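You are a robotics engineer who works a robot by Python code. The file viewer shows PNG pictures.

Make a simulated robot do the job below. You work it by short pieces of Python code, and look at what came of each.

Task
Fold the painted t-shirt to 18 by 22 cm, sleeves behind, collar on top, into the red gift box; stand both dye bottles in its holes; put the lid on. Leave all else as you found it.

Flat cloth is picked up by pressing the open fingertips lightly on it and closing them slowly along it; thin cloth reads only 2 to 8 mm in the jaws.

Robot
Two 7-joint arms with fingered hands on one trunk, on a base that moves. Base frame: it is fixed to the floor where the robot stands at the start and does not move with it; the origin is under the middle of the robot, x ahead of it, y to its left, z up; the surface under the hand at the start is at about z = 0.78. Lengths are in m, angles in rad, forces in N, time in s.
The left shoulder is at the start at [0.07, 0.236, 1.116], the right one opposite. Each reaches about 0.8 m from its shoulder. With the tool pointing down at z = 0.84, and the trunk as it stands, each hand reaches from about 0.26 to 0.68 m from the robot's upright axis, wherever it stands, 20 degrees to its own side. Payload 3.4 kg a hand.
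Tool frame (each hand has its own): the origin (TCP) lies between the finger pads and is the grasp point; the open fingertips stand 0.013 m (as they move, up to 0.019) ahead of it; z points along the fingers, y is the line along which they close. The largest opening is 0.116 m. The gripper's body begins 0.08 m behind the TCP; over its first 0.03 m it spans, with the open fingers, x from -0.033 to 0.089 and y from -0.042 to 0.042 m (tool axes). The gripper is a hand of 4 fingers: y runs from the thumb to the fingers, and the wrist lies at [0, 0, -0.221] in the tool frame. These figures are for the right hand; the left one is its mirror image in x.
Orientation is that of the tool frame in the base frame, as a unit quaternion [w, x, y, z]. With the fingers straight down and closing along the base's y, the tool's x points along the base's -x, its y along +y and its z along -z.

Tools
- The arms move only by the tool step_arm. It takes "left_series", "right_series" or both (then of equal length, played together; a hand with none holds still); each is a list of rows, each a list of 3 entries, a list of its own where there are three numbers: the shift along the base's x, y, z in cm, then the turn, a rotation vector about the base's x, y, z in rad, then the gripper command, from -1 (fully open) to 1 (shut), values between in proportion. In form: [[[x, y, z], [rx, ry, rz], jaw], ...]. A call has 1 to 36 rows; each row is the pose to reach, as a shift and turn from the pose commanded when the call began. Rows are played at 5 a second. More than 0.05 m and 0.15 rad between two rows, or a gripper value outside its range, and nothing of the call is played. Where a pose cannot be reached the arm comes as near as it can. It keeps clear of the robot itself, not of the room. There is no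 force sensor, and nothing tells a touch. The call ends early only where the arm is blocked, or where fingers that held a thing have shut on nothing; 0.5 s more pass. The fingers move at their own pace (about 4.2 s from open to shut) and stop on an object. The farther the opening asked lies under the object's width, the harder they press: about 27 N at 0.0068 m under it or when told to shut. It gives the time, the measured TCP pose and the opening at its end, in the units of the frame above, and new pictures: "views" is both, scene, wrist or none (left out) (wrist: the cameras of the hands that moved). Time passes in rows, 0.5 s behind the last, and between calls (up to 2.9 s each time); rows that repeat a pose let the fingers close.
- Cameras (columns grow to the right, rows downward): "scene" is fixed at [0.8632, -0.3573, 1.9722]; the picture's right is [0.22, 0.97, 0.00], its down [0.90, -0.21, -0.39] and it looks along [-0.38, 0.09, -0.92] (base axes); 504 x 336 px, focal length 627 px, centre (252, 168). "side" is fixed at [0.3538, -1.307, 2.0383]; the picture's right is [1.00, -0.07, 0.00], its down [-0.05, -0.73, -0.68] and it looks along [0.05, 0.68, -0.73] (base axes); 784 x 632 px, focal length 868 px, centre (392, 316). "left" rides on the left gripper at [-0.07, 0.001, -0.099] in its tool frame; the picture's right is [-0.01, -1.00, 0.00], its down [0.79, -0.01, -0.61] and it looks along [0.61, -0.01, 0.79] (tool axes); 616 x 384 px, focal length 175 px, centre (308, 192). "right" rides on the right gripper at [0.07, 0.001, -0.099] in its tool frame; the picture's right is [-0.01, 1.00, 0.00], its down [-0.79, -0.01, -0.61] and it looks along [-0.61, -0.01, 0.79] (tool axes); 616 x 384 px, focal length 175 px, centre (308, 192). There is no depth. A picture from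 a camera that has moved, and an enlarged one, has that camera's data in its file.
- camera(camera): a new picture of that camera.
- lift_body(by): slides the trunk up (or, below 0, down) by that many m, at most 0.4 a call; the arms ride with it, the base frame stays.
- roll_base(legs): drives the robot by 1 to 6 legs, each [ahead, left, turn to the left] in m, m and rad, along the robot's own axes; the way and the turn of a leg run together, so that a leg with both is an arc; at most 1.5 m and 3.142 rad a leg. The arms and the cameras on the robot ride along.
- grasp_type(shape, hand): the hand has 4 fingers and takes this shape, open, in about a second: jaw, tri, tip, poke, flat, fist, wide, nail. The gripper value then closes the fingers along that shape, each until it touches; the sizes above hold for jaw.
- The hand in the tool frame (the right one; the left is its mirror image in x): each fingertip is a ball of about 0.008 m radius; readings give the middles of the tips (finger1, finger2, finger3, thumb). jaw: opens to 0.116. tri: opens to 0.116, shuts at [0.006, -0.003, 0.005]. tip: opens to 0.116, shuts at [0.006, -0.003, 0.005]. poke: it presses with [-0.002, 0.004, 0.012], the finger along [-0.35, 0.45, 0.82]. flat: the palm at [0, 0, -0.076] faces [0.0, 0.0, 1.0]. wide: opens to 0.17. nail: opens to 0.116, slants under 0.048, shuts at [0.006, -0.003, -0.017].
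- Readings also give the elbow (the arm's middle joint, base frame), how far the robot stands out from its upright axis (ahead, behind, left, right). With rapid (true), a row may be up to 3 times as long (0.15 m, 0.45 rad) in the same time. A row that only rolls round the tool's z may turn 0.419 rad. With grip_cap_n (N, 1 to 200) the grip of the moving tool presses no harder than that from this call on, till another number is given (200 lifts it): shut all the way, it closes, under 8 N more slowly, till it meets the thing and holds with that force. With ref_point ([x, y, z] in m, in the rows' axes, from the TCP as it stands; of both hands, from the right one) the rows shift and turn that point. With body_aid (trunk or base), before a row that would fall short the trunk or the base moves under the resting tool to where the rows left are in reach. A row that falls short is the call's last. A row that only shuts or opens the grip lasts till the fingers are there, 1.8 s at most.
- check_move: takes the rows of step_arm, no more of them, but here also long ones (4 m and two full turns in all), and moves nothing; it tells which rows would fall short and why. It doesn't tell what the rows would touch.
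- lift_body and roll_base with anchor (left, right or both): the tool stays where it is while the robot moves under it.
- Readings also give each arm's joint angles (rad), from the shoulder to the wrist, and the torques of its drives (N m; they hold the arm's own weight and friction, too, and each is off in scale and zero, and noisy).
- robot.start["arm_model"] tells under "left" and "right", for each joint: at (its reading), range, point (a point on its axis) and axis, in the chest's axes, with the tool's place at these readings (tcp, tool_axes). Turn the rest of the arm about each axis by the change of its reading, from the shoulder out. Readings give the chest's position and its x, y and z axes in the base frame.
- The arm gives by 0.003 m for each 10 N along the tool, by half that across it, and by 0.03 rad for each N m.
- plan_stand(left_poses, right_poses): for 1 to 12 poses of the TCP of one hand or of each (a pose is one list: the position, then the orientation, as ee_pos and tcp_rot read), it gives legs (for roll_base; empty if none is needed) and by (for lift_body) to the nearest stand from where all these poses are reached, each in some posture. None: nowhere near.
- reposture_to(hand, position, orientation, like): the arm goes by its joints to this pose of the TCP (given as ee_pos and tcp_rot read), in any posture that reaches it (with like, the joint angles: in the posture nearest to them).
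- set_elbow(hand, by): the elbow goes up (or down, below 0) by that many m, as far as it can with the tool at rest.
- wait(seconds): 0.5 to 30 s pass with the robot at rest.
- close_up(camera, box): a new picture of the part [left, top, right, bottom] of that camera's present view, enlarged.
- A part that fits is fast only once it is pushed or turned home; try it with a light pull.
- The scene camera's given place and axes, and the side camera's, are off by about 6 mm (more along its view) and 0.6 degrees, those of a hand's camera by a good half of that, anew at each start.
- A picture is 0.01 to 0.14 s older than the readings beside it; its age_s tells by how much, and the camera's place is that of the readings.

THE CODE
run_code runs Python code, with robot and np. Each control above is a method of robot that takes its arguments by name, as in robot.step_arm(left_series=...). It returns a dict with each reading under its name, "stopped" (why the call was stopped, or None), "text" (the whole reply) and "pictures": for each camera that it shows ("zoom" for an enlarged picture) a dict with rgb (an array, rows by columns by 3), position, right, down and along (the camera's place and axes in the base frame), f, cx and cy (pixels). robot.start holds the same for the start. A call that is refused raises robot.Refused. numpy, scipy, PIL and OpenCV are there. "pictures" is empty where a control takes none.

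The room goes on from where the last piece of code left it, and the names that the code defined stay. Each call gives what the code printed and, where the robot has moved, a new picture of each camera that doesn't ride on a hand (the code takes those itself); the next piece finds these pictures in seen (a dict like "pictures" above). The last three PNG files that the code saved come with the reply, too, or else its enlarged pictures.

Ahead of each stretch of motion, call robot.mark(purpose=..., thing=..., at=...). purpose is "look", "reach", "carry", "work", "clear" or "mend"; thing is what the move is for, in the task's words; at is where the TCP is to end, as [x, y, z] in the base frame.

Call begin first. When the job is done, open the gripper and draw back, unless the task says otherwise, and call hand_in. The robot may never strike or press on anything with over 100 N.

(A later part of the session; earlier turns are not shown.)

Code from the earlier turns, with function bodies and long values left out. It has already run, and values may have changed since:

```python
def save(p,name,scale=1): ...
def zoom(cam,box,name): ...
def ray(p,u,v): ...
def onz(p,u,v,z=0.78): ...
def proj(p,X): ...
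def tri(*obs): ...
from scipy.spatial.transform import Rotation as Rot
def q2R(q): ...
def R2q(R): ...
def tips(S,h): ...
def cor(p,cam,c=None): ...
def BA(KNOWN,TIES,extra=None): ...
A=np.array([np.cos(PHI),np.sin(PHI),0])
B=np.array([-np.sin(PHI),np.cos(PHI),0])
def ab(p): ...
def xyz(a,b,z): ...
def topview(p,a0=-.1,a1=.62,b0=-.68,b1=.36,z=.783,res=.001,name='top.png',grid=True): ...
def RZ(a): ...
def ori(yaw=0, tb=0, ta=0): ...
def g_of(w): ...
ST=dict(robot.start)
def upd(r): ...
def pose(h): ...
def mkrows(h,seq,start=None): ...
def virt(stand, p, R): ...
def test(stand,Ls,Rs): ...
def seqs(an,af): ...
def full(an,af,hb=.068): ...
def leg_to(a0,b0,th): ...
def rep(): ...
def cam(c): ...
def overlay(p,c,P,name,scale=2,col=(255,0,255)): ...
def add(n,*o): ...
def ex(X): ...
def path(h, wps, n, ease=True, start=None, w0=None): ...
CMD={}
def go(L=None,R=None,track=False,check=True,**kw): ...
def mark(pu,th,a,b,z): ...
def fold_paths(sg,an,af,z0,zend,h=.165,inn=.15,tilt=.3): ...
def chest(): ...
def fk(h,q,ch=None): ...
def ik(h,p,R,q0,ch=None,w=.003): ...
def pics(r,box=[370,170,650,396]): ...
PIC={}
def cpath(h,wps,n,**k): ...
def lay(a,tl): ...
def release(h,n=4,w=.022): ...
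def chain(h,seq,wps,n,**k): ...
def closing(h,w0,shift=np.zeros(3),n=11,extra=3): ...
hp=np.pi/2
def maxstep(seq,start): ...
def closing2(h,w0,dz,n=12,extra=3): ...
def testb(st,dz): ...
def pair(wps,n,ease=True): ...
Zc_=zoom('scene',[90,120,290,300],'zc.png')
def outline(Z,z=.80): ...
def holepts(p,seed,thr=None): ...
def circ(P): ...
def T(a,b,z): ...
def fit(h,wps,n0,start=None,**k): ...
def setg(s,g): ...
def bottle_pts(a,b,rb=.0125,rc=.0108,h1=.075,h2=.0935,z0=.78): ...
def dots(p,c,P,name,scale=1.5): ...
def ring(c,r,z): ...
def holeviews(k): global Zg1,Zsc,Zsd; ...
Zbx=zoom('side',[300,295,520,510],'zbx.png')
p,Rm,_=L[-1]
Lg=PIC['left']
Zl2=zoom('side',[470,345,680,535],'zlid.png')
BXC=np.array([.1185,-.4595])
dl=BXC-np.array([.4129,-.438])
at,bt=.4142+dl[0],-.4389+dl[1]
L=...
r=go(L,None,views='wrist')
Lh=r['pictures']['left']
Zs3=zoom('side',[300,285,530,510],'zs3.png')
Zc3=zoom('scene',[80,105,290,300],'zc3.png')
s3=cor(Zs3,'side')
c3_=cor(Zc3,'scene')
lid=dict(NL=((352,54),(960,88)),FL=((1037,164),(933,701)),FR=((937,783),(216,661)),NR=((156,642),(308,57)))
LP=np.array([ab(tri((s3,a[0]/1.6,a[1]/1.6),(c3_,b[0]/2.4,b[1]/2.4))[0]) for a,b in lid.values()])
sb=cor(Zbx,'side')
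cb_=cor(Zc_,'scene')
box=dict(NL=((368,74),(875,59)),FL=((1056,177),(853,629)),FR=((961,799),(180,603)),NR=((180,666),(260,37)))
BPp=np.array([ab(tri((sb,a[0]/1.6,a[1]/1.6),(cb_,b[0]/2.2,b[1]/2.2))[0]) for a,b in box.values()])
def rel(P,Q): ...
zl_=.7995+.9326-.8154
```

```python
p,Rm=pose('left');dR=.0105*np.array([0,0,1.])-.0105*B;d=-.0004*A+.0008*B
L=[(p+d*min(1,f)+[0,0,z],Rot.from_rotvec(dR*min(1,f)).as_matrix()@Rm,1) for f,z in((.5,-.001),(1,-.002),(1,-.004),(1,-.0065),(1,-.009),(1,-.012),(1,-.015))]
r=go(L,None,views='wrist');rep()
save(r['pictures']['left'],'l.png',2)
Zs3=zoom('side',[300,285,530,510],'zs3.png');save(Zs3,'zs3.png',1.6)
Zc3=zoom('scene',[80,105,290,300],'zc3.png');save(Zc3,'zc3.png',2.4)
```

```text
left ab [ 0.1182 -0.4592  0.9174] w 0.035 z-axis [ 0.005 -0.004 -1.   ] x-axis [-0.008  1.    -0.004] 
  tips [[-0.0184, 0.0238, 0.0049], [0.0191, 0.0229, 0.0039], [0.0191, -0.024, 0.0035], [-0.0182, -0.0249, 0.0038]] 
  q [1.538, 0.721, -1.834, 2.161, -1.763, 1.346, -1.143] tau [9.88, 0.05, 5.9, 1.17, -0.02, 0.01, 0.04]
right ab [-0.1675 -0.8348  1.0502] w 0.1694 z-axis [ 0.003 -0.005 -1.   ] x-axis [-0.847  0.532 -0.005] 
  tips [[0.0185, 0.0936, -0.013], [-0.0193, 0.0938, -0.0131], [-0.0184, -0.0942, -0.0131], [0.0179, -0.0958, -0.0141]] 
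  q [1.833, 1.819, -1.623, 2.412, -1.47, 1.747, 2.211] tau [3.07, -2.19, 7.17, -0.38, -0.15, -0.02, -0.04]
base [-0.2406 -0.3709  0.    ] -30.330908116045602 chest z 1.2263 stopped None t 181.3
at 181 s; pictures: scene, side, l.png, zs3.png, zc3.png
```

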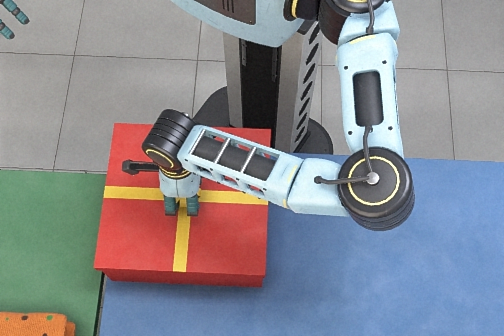

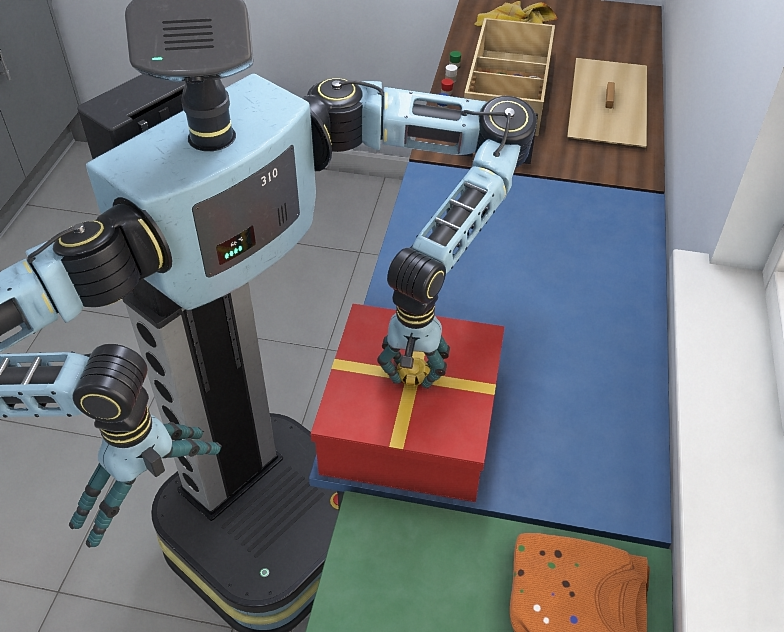

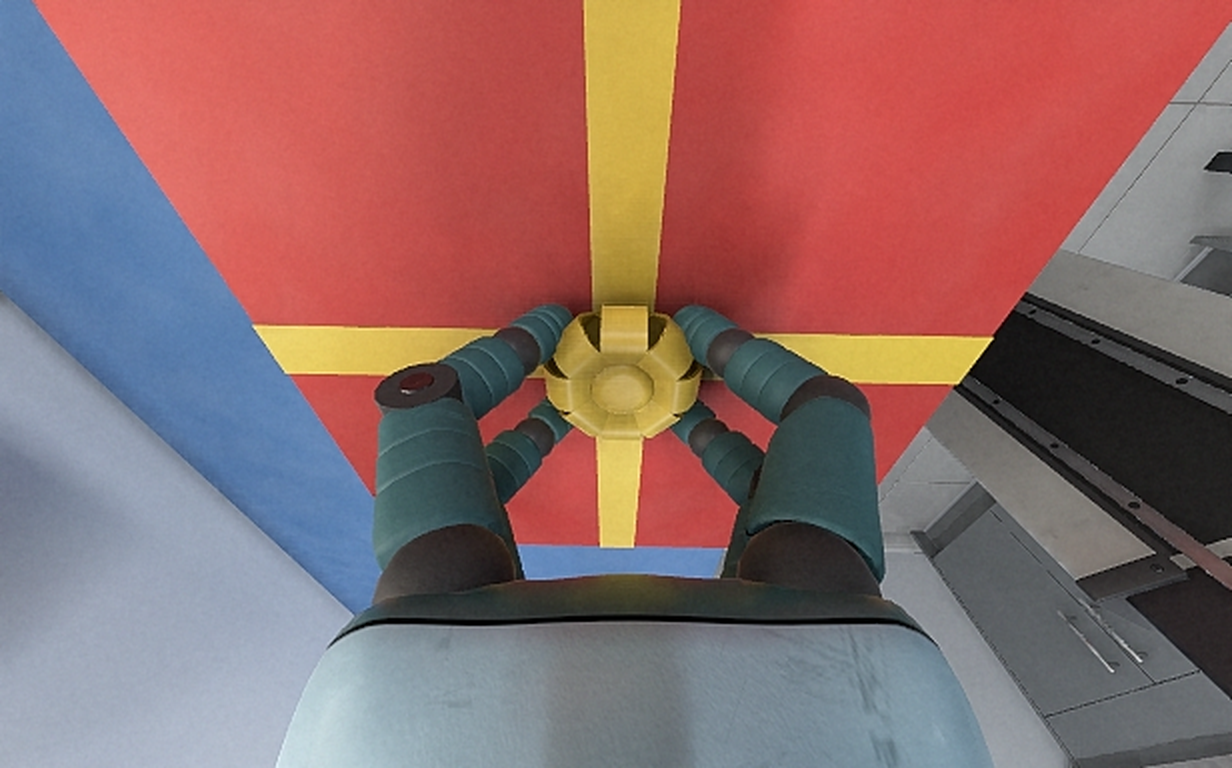

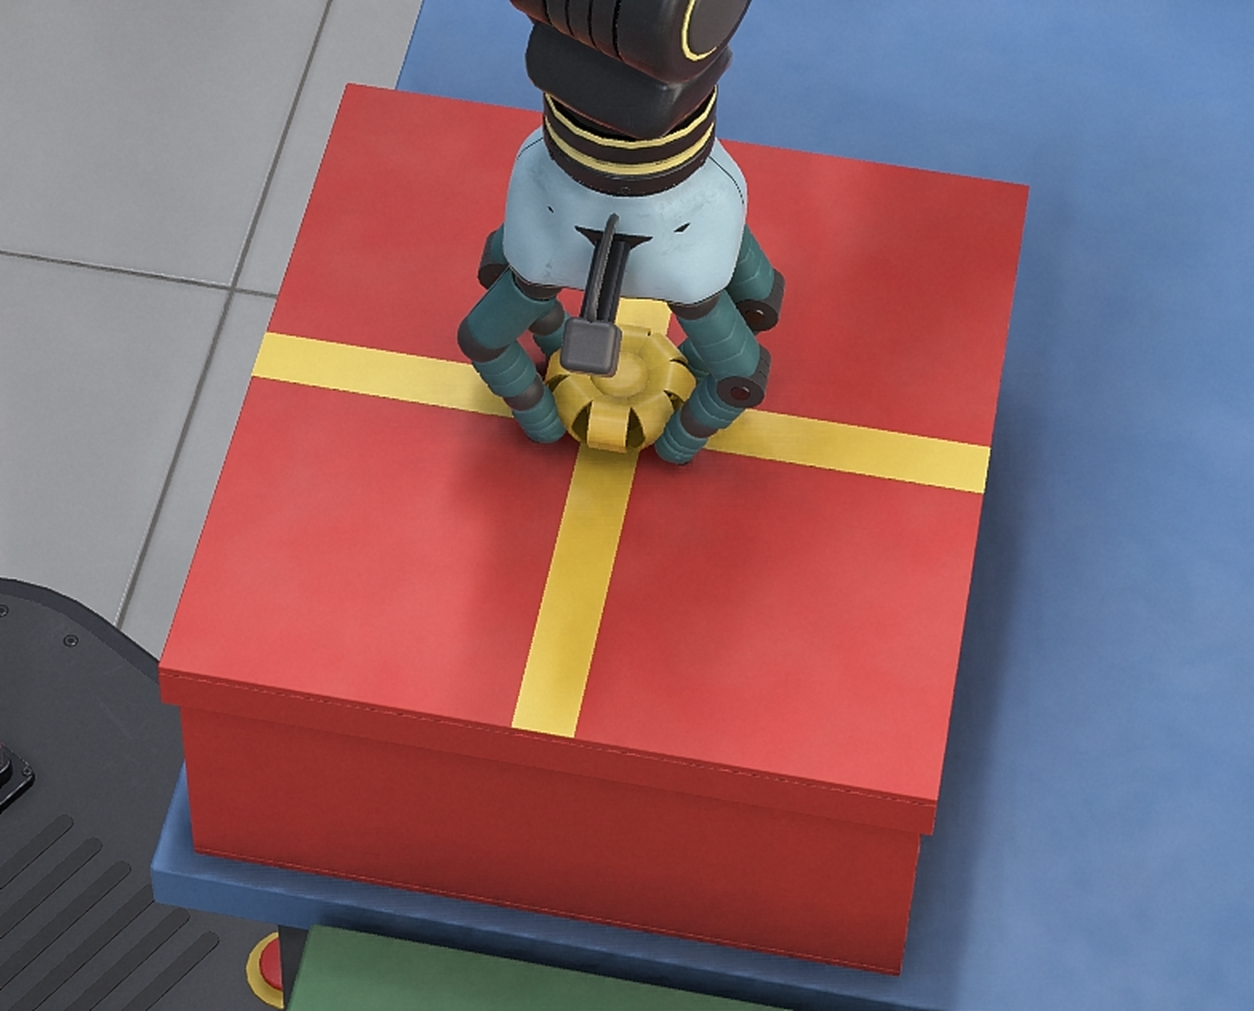

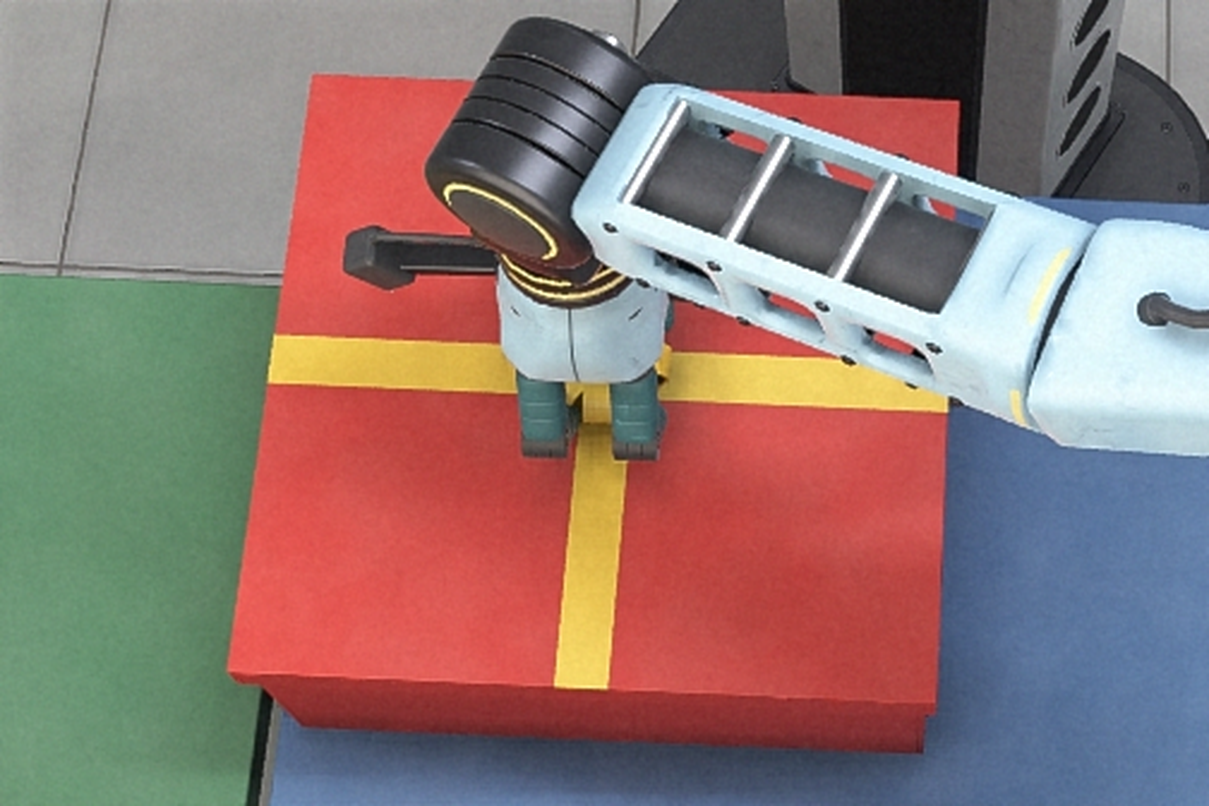

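```python
mark('work','lid',at,bt,.9065)
p,Rm=CMD['left']
L=[(p+[0,0,z],Rm,1) for z in(-.003,-.006,-.0085,-.0105,-.012,-.013)]
r=go(L,None,track=True,views='wrist');rep();print(CMD['left'][0][2])
save(r['pictures']['left'],'l.png',1.5)
Zs3=zoom('side',[300,285,530,510],'zs3.png');save(Zs3,'zs3.png',1.6)
Zc3=zoom('scene',[80,105,290,300],'zc3.png');save(Zc3,'zc3.png',2.4)
```

```text
left ab [ 0.1187 -0.4599  0.9071] w 0.0352 z-axis [ 0.005 -0.004 -1.   ] x-axis [-0.008  1.    -0.004] 
  tips [[-0.0184, 0.0238, 0.0049], [0.0191, 0.0229, 0.0039], [0.0191, -0.024, 0.0035], [-0.0182, -0.0249, 0.0038]] 
  q [1.517, 0.712, -1.848, 2.142, -1.787, 1.33, -1.147] tau [8.35, 0.93, 4.35, 1.44, -0.06, -0.02, -0.01]
right ab [-0.1679 -0.8349  1.0501] w 0.1694 z-axis [ 0.003 -0.005 -1.   ] x-axis [-0.847  0.532 -0.005] 
  tips [[0.0185, 0.0936, -0.013], [-0.0193, 0.0938, -0.0131], [-0.0184, -0.0942, -0.0131], [0.0179, -0.0958, -0.0141]] 
  q [1.831, 1.817, -1.623, 2.41, -1.47, 1.747, 2.211] tau [2.86, -2.65, 6.97, -0.55, -0.14, -0.05, -0.05]
base [-0.2406 -0.3709  0.    ] -30.330908116045602 chest z 1.2265 stopped None t 182.8
0.9046
at 183 s; pictures: scene, side, l.png, zs3.png, zc3.png
```

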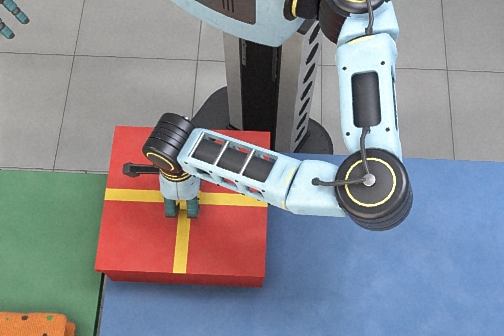

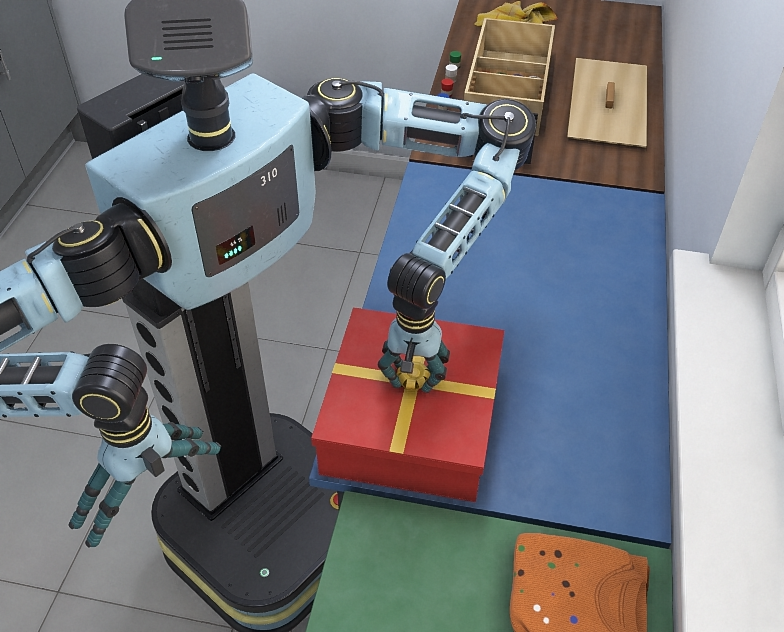

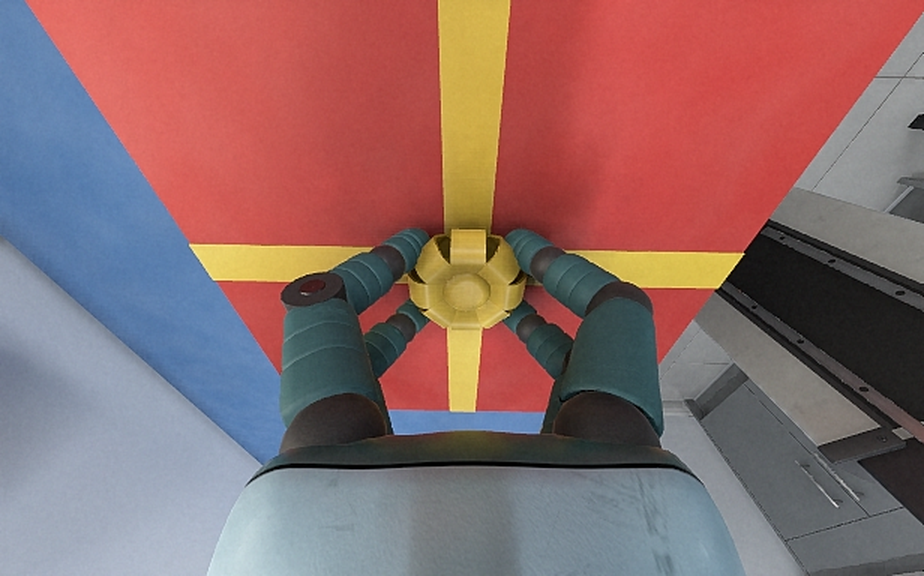

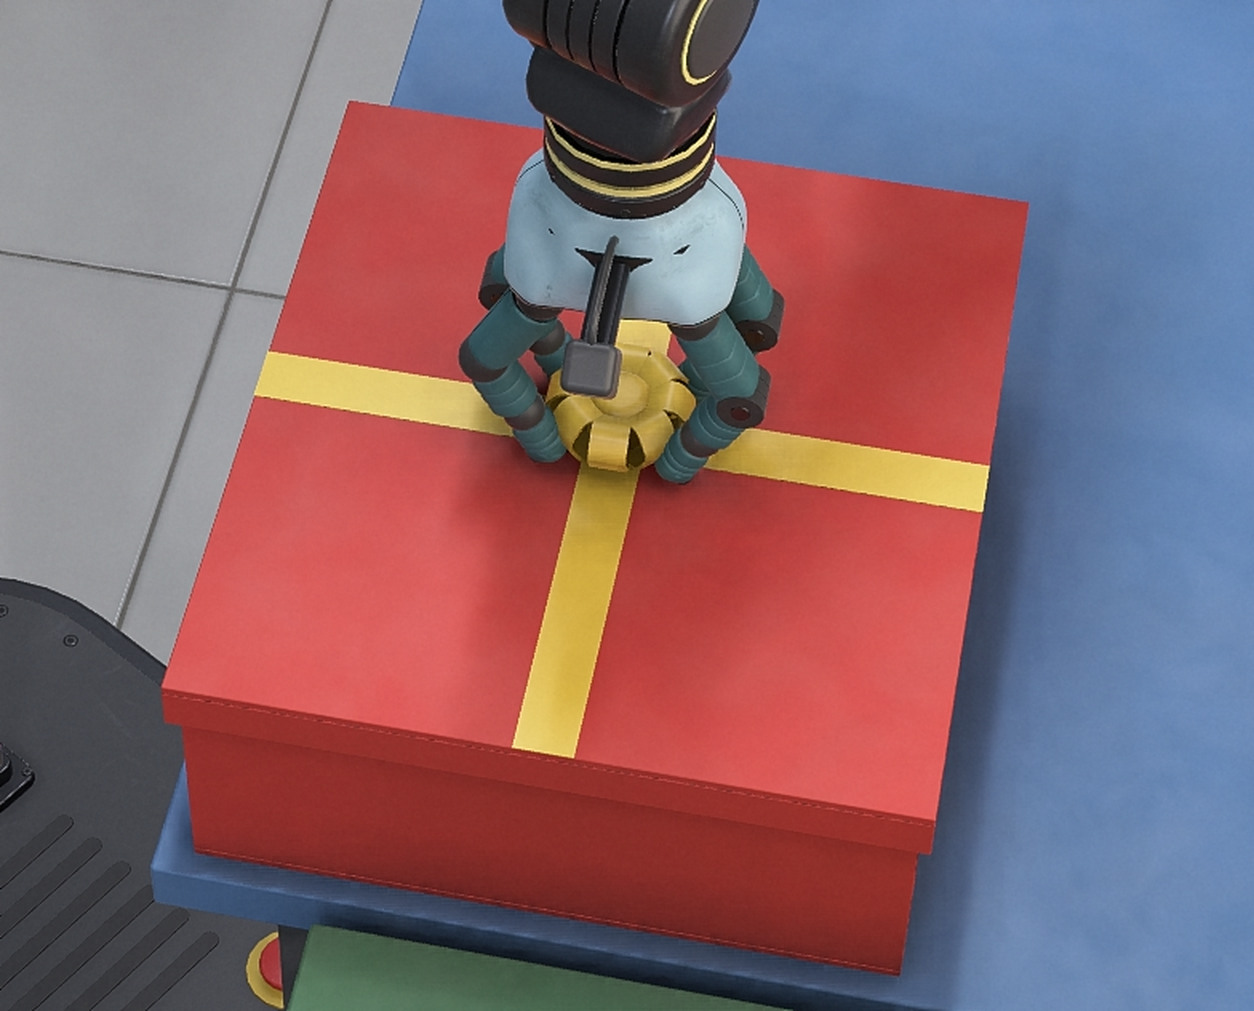

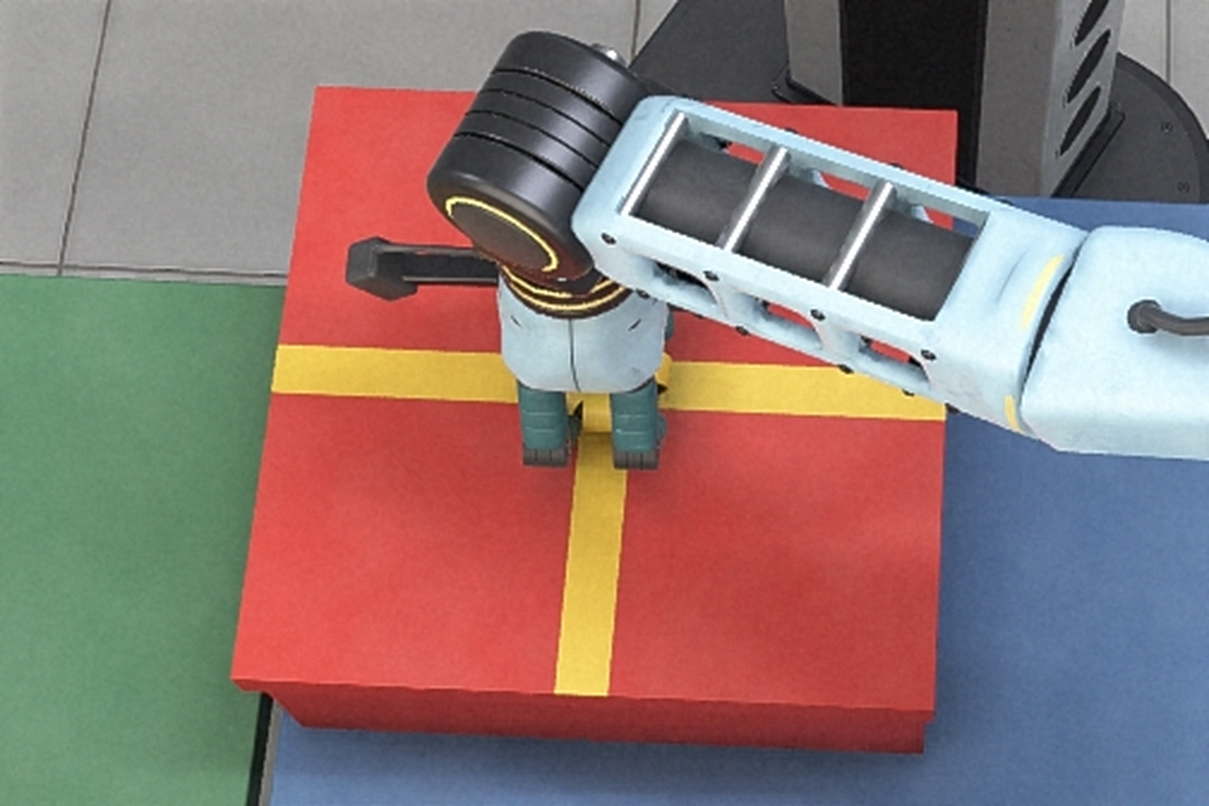

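```python
print(CMD['left'])
print(pose('left'))
print(ab(CMD['left'][0]))
```

```text
(array([ 0.4589, -0.3888,  0.9046]), array([[ 0.2521,  0.9677,  0.0077],
       [ 0.9677, -0.2521,  0.0005],
       [ 0.0024,  0.0073, -1.    ]]))
(array([ 0.4586, -0.3893,  0.9071]), array([[ 0.2538,  0.9672,  0.0037],
       [ 0.9672, -0.2538, -0.0047],
       [-0.0037,  0.0047, -1.    ]]))
[ 0.1189 -0.4594  0.9046]
at 183 s; pictures: none, as the robot has not moved
```

```python
p,Rm=CMD['left']
mark('clear','lid',.12,-.27,1.05)
pre=[(p+np.array([0,0,.0025]),Rm,g_of(w)) for w in (.04,.046,.052,.058,.064,.07,.076)]
seq=pre+path('left',[(.4,.119,-.459,.975,-hp,0,0,.09),(1,.12,-.27,1.05,-hp,0,0,.116)],13,start=pre[-1][:2],w0=.076)
print(robot.check_move(left_series=mkrows('left',seq,CMD['left']))['text'])
for s in seq: print(np.round(ab(s[0]),4),round(s[2],2))
```

```text
left hand would fall short: row 18, 19, 20 (row 18: joint 4 at its end (1 is at the shoulder); short by 0.024 m and 0.0 rad; the last pose is in reach with the trunk moved by -0.1 m; with body_aid the robot looks for a place from which the rows are in reach)
left fingertips at the last pose, as now bent (base frame): [[0.527, -0.231, 1.046], [0.536, -0.194, 1.046], [0.491, -0.182, 1.046], [0.48, -0.218, 1.046]]
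[ 0.1189 -0.4594  0.9071] 0.31
[ 0.1189 -0.4594  0.9071] 0.21
[ 0.1189 -0.4594  0.9071] 0.1
[ 0.1189 -0.4594  0.9071] 0.0
[ 0.1189 -0.4594  0.9071] -0.1
[ 0.1189 -0.4594  0.9071] -0.21
[ 0.1189 -0.4594  0.9071] -0.31
[ 0.1189 -0.4594  0.9158] -0.34
[ 0.1189 -0.4593  0.9271] -0.37
[ 0.1189 -0.4593  0.9402] -0.41
[ 0.1189 -0.4592  0.9543] -0.47
[ 0.119  -0.4591  0.9687] -0.52
[ 0.119  -0.457   0.9825] -0.59
[ 0.1191 -0.4439  0.996 ] -0.65
[ 0.1193 -0.4205  1.0087] -0.72
[ 0.1194 -0.3902  1.0202] -0.79
[ 0.1196 -0.3564  1.0303] -0.85
[ 0.1197 -0.3231  1.0387] -0.91
[ 0.1199 -0.2933  1.0453] -0.96
[ 0.12 -0.27  1.05] -1.0
at 183 s; pictures: scene, side
```

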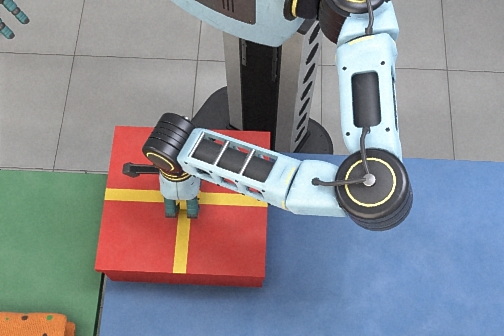

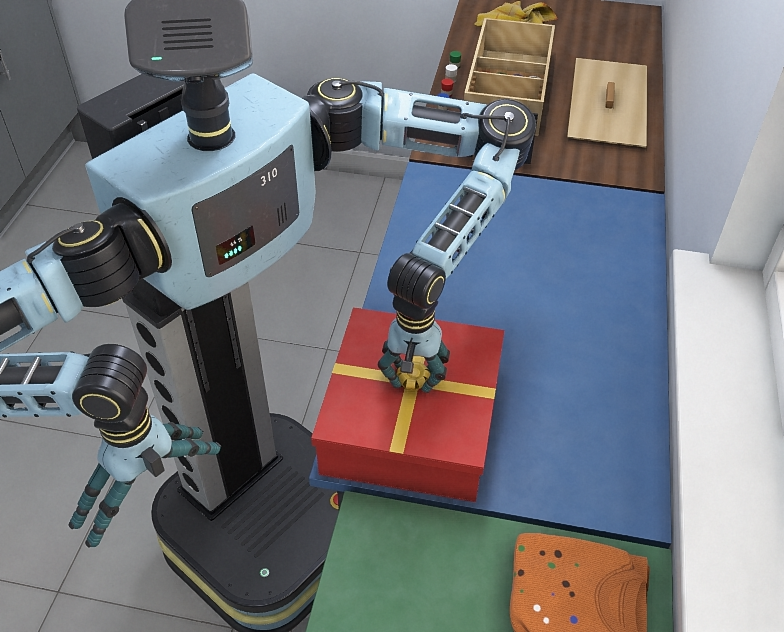

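```python
for tgt in [(.2,-.25,1.04),(.22,-.22,1.03),(.2,-.2,1.02),(.24,-.2,1.03),(.18,-.28,1.03)]:
  for yaw in (-hp,-1.2):
    seq=pre+path('left',[(.4,.119,-.459,.975,-hp,0,0,.09),(1,*tgt,yaw,0,0,.116)],14,start=pre[-1][:2],w0=.076)
    print(tgt,yaw,robot.check_move(left_series=mkrows('left',seq,CMD['left']))['text'][:160].split('\n')[0])
```

```text
(0.2, -0.25, 1.04) -1.5707963267948966 every row is in reach
(0.2, -0.25, 1.04) -1.2 every row is in reach
(0.22, -0.22, 1.03) -1.5707963267948966 every row is in reach
(0.22, -0.22, 1.03) -1.2 every row is in reach
(0.2, -0.2, 1.02) -1.5707963267948966 every row is in reach
(0.2, -0.2, 1.02) -1.2 every row is in reach
(0.24, -0.2, 1.03) -1.5707963267948966 every row is in reach
(0.24, -0.2, 1.03) -1.2 every row is in reach
(0.18, -0.28, 1.03) -1.5707963267948966 every row is in reach
(0.18, -0.28, 1.03) -1.2 every row is in reach
at 183 s; pictures: scene, side
```

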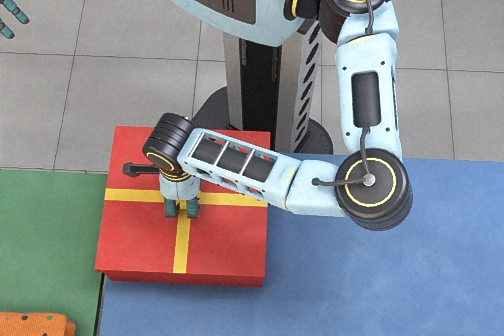

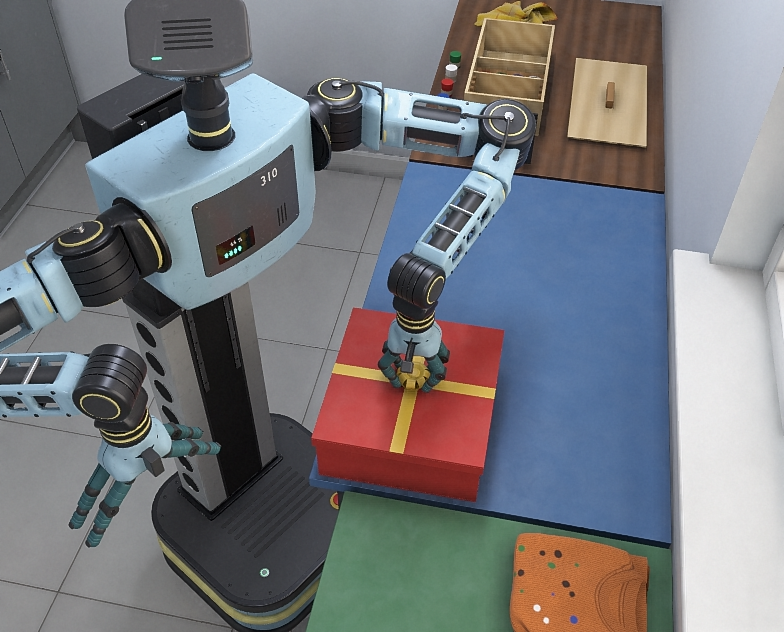

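```python
mark('clear','lid',.2,-.2,1.02)
seq=pre+path('left',[(.4,.119,-.459,.975,-hp,0,0,.09),(1,.2,-.2,1.02,-1.2,0,0,.116)],14,start=pre[-1][:2],w0=.076)
r=go(seq,None,track=True,views='wrist')
print(r['text'][:600])
z1=zoom('side',[290,280,530,515],'z1.png')
z2=zoom('scene',[80,105,290,300],'z2.png')
```

```text
clock: 189.5
left_ee_pos: [0.6051, -0.1594, 1.0199]
left_tcp_rot: [0.001, 0.668, 0.744, -0.004]
left_gripper_width: 0.116
left_shape: tri
left_fingertips: [[-0.0198, 0.0657, 0.0049], [0.0189, 0.0654, 0.0048], [0.0188, -0.0659, 0.0053], [-0.0187, -0.0658, 0.0053]]
left_joint angles: [1.702, 1.847, -1.62, 2.402, -1.532, 1.642, -1.688]
left_joint torques: [2.48, -1.05, 4.98, 0.19, 0.02, 0.02, 0.01]
left_elbow: [0.509, 0.131, 1.217]
right_ee_pos: [0.0848, -0.6758, 1.0504]
right_tcp_rot: [0.002, 0.401, 0.916, -0.002]
right_gripper_width: 0.1696
right_shape: wide
right_fingertips: [[0.0185, 0.0936,
at 190 s; pictures: scene, side, z1.png, z2.png
```

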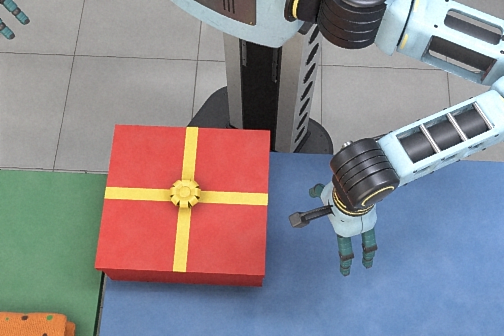

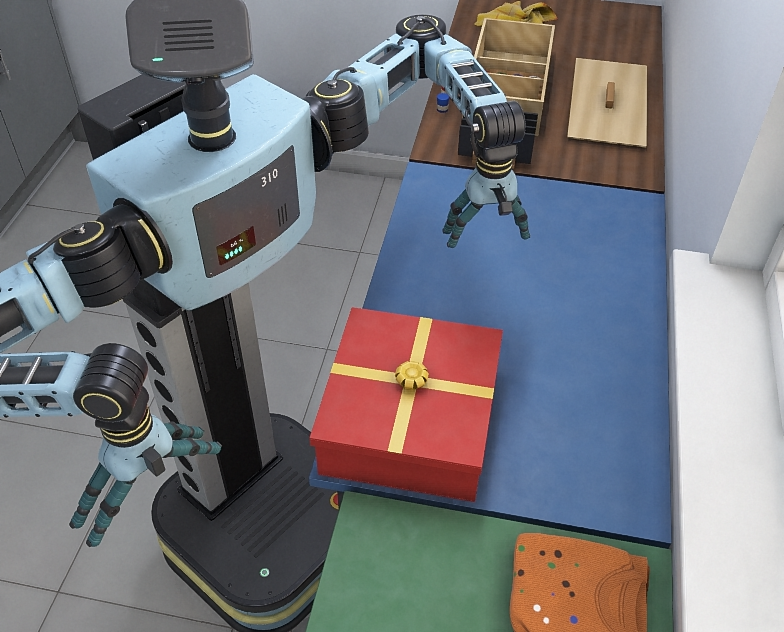

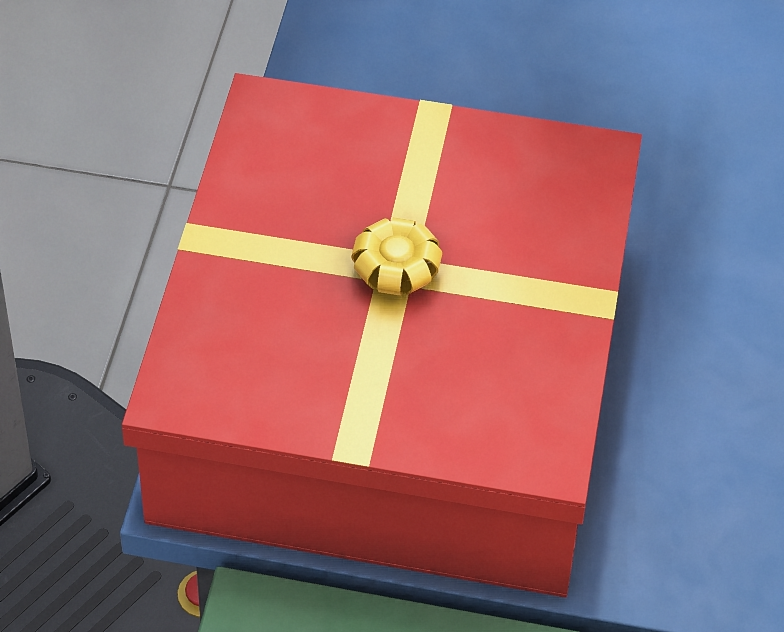

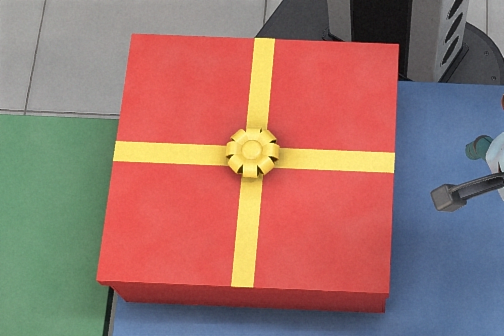

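```python
from PIL import Image
s0=robot.start['pictures']['side']['rgb']; s1=robot.camera(camera='side')['pictures']['side']['rgb']
Image.fromarray(np.hstack([s0,s1]).astype(np.uint8)).save('cmp.png')
def ray_(P,u,v):
    d=np.array(P['along'])+(u-P['cx'])/P['f']*np.array(P['right'])+(v-P['cy'])/P['f']*np.array(P['down'])
    return np.array(P['position']),d/np.linalg.norm(d)
try:
    Z1=cor(z1,'side');Z2=cor(z2,'scene')
except Exception as e:
    print(e);Z1,Z2=z1,z2
for n,c1,c2 in (('near-left',(235,73),(399,44)),('far-left',(641,134),(390,293)),('far-right',(585,503),(96,280)),('near-right',(123,426),(132,34))):
    M=np.zeros((3,3));b=np.zeros(3)
    for P,c in((Z1,c1),(Z2,c2)):
        o,d=ray_(P,*c);Q=np.eye(3)-np.outer(d,d);M+=Q;b+=Q@o
    print(n,np.round(ab(np.linalg.solve(M,b)),4))
```

```text
near-left [-0.0231 -0.3134  0.8924]
far-left [ 0.2528 -0.3131  0.8913]
far-right [ 0.2529 -0.6083  0.8937]
near-right [-0.0229 -0.6078  0.8917]
at 190 s; pictures: cmp.png
```

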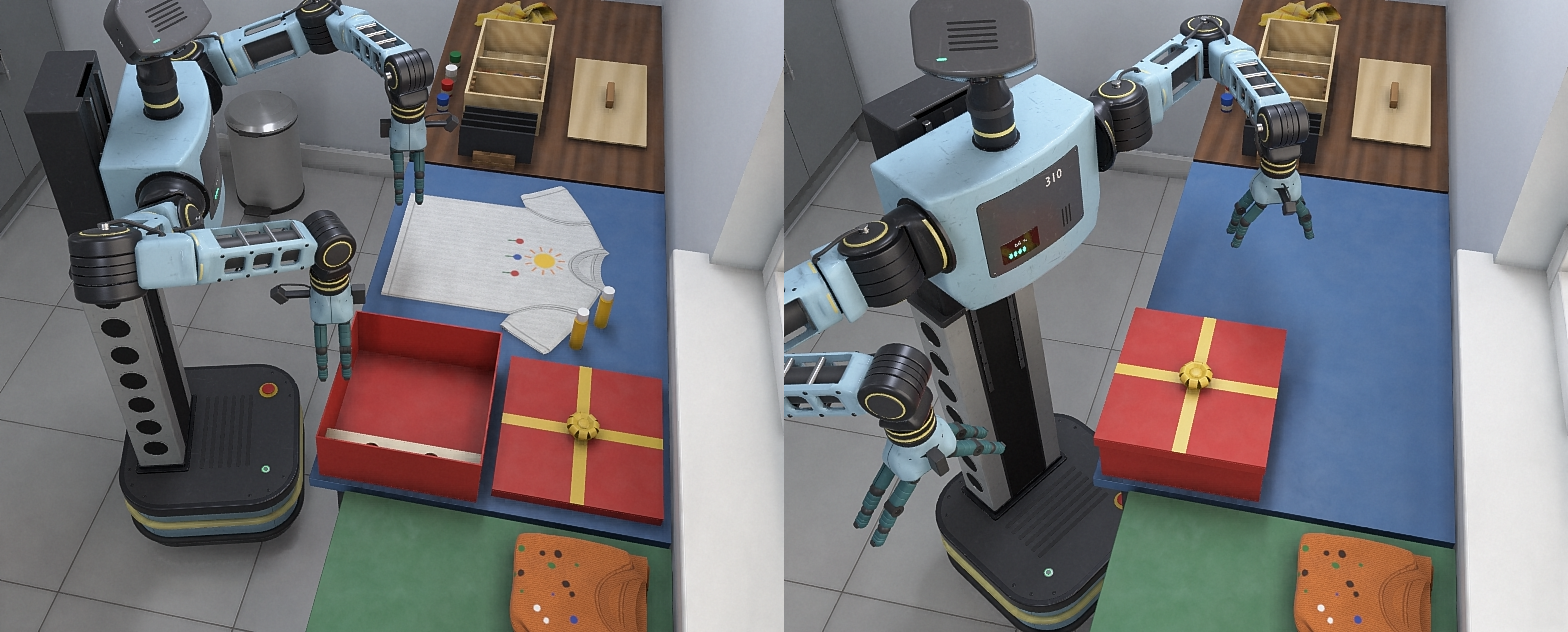

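Request:
hand_in()

```text
Handed in.
```

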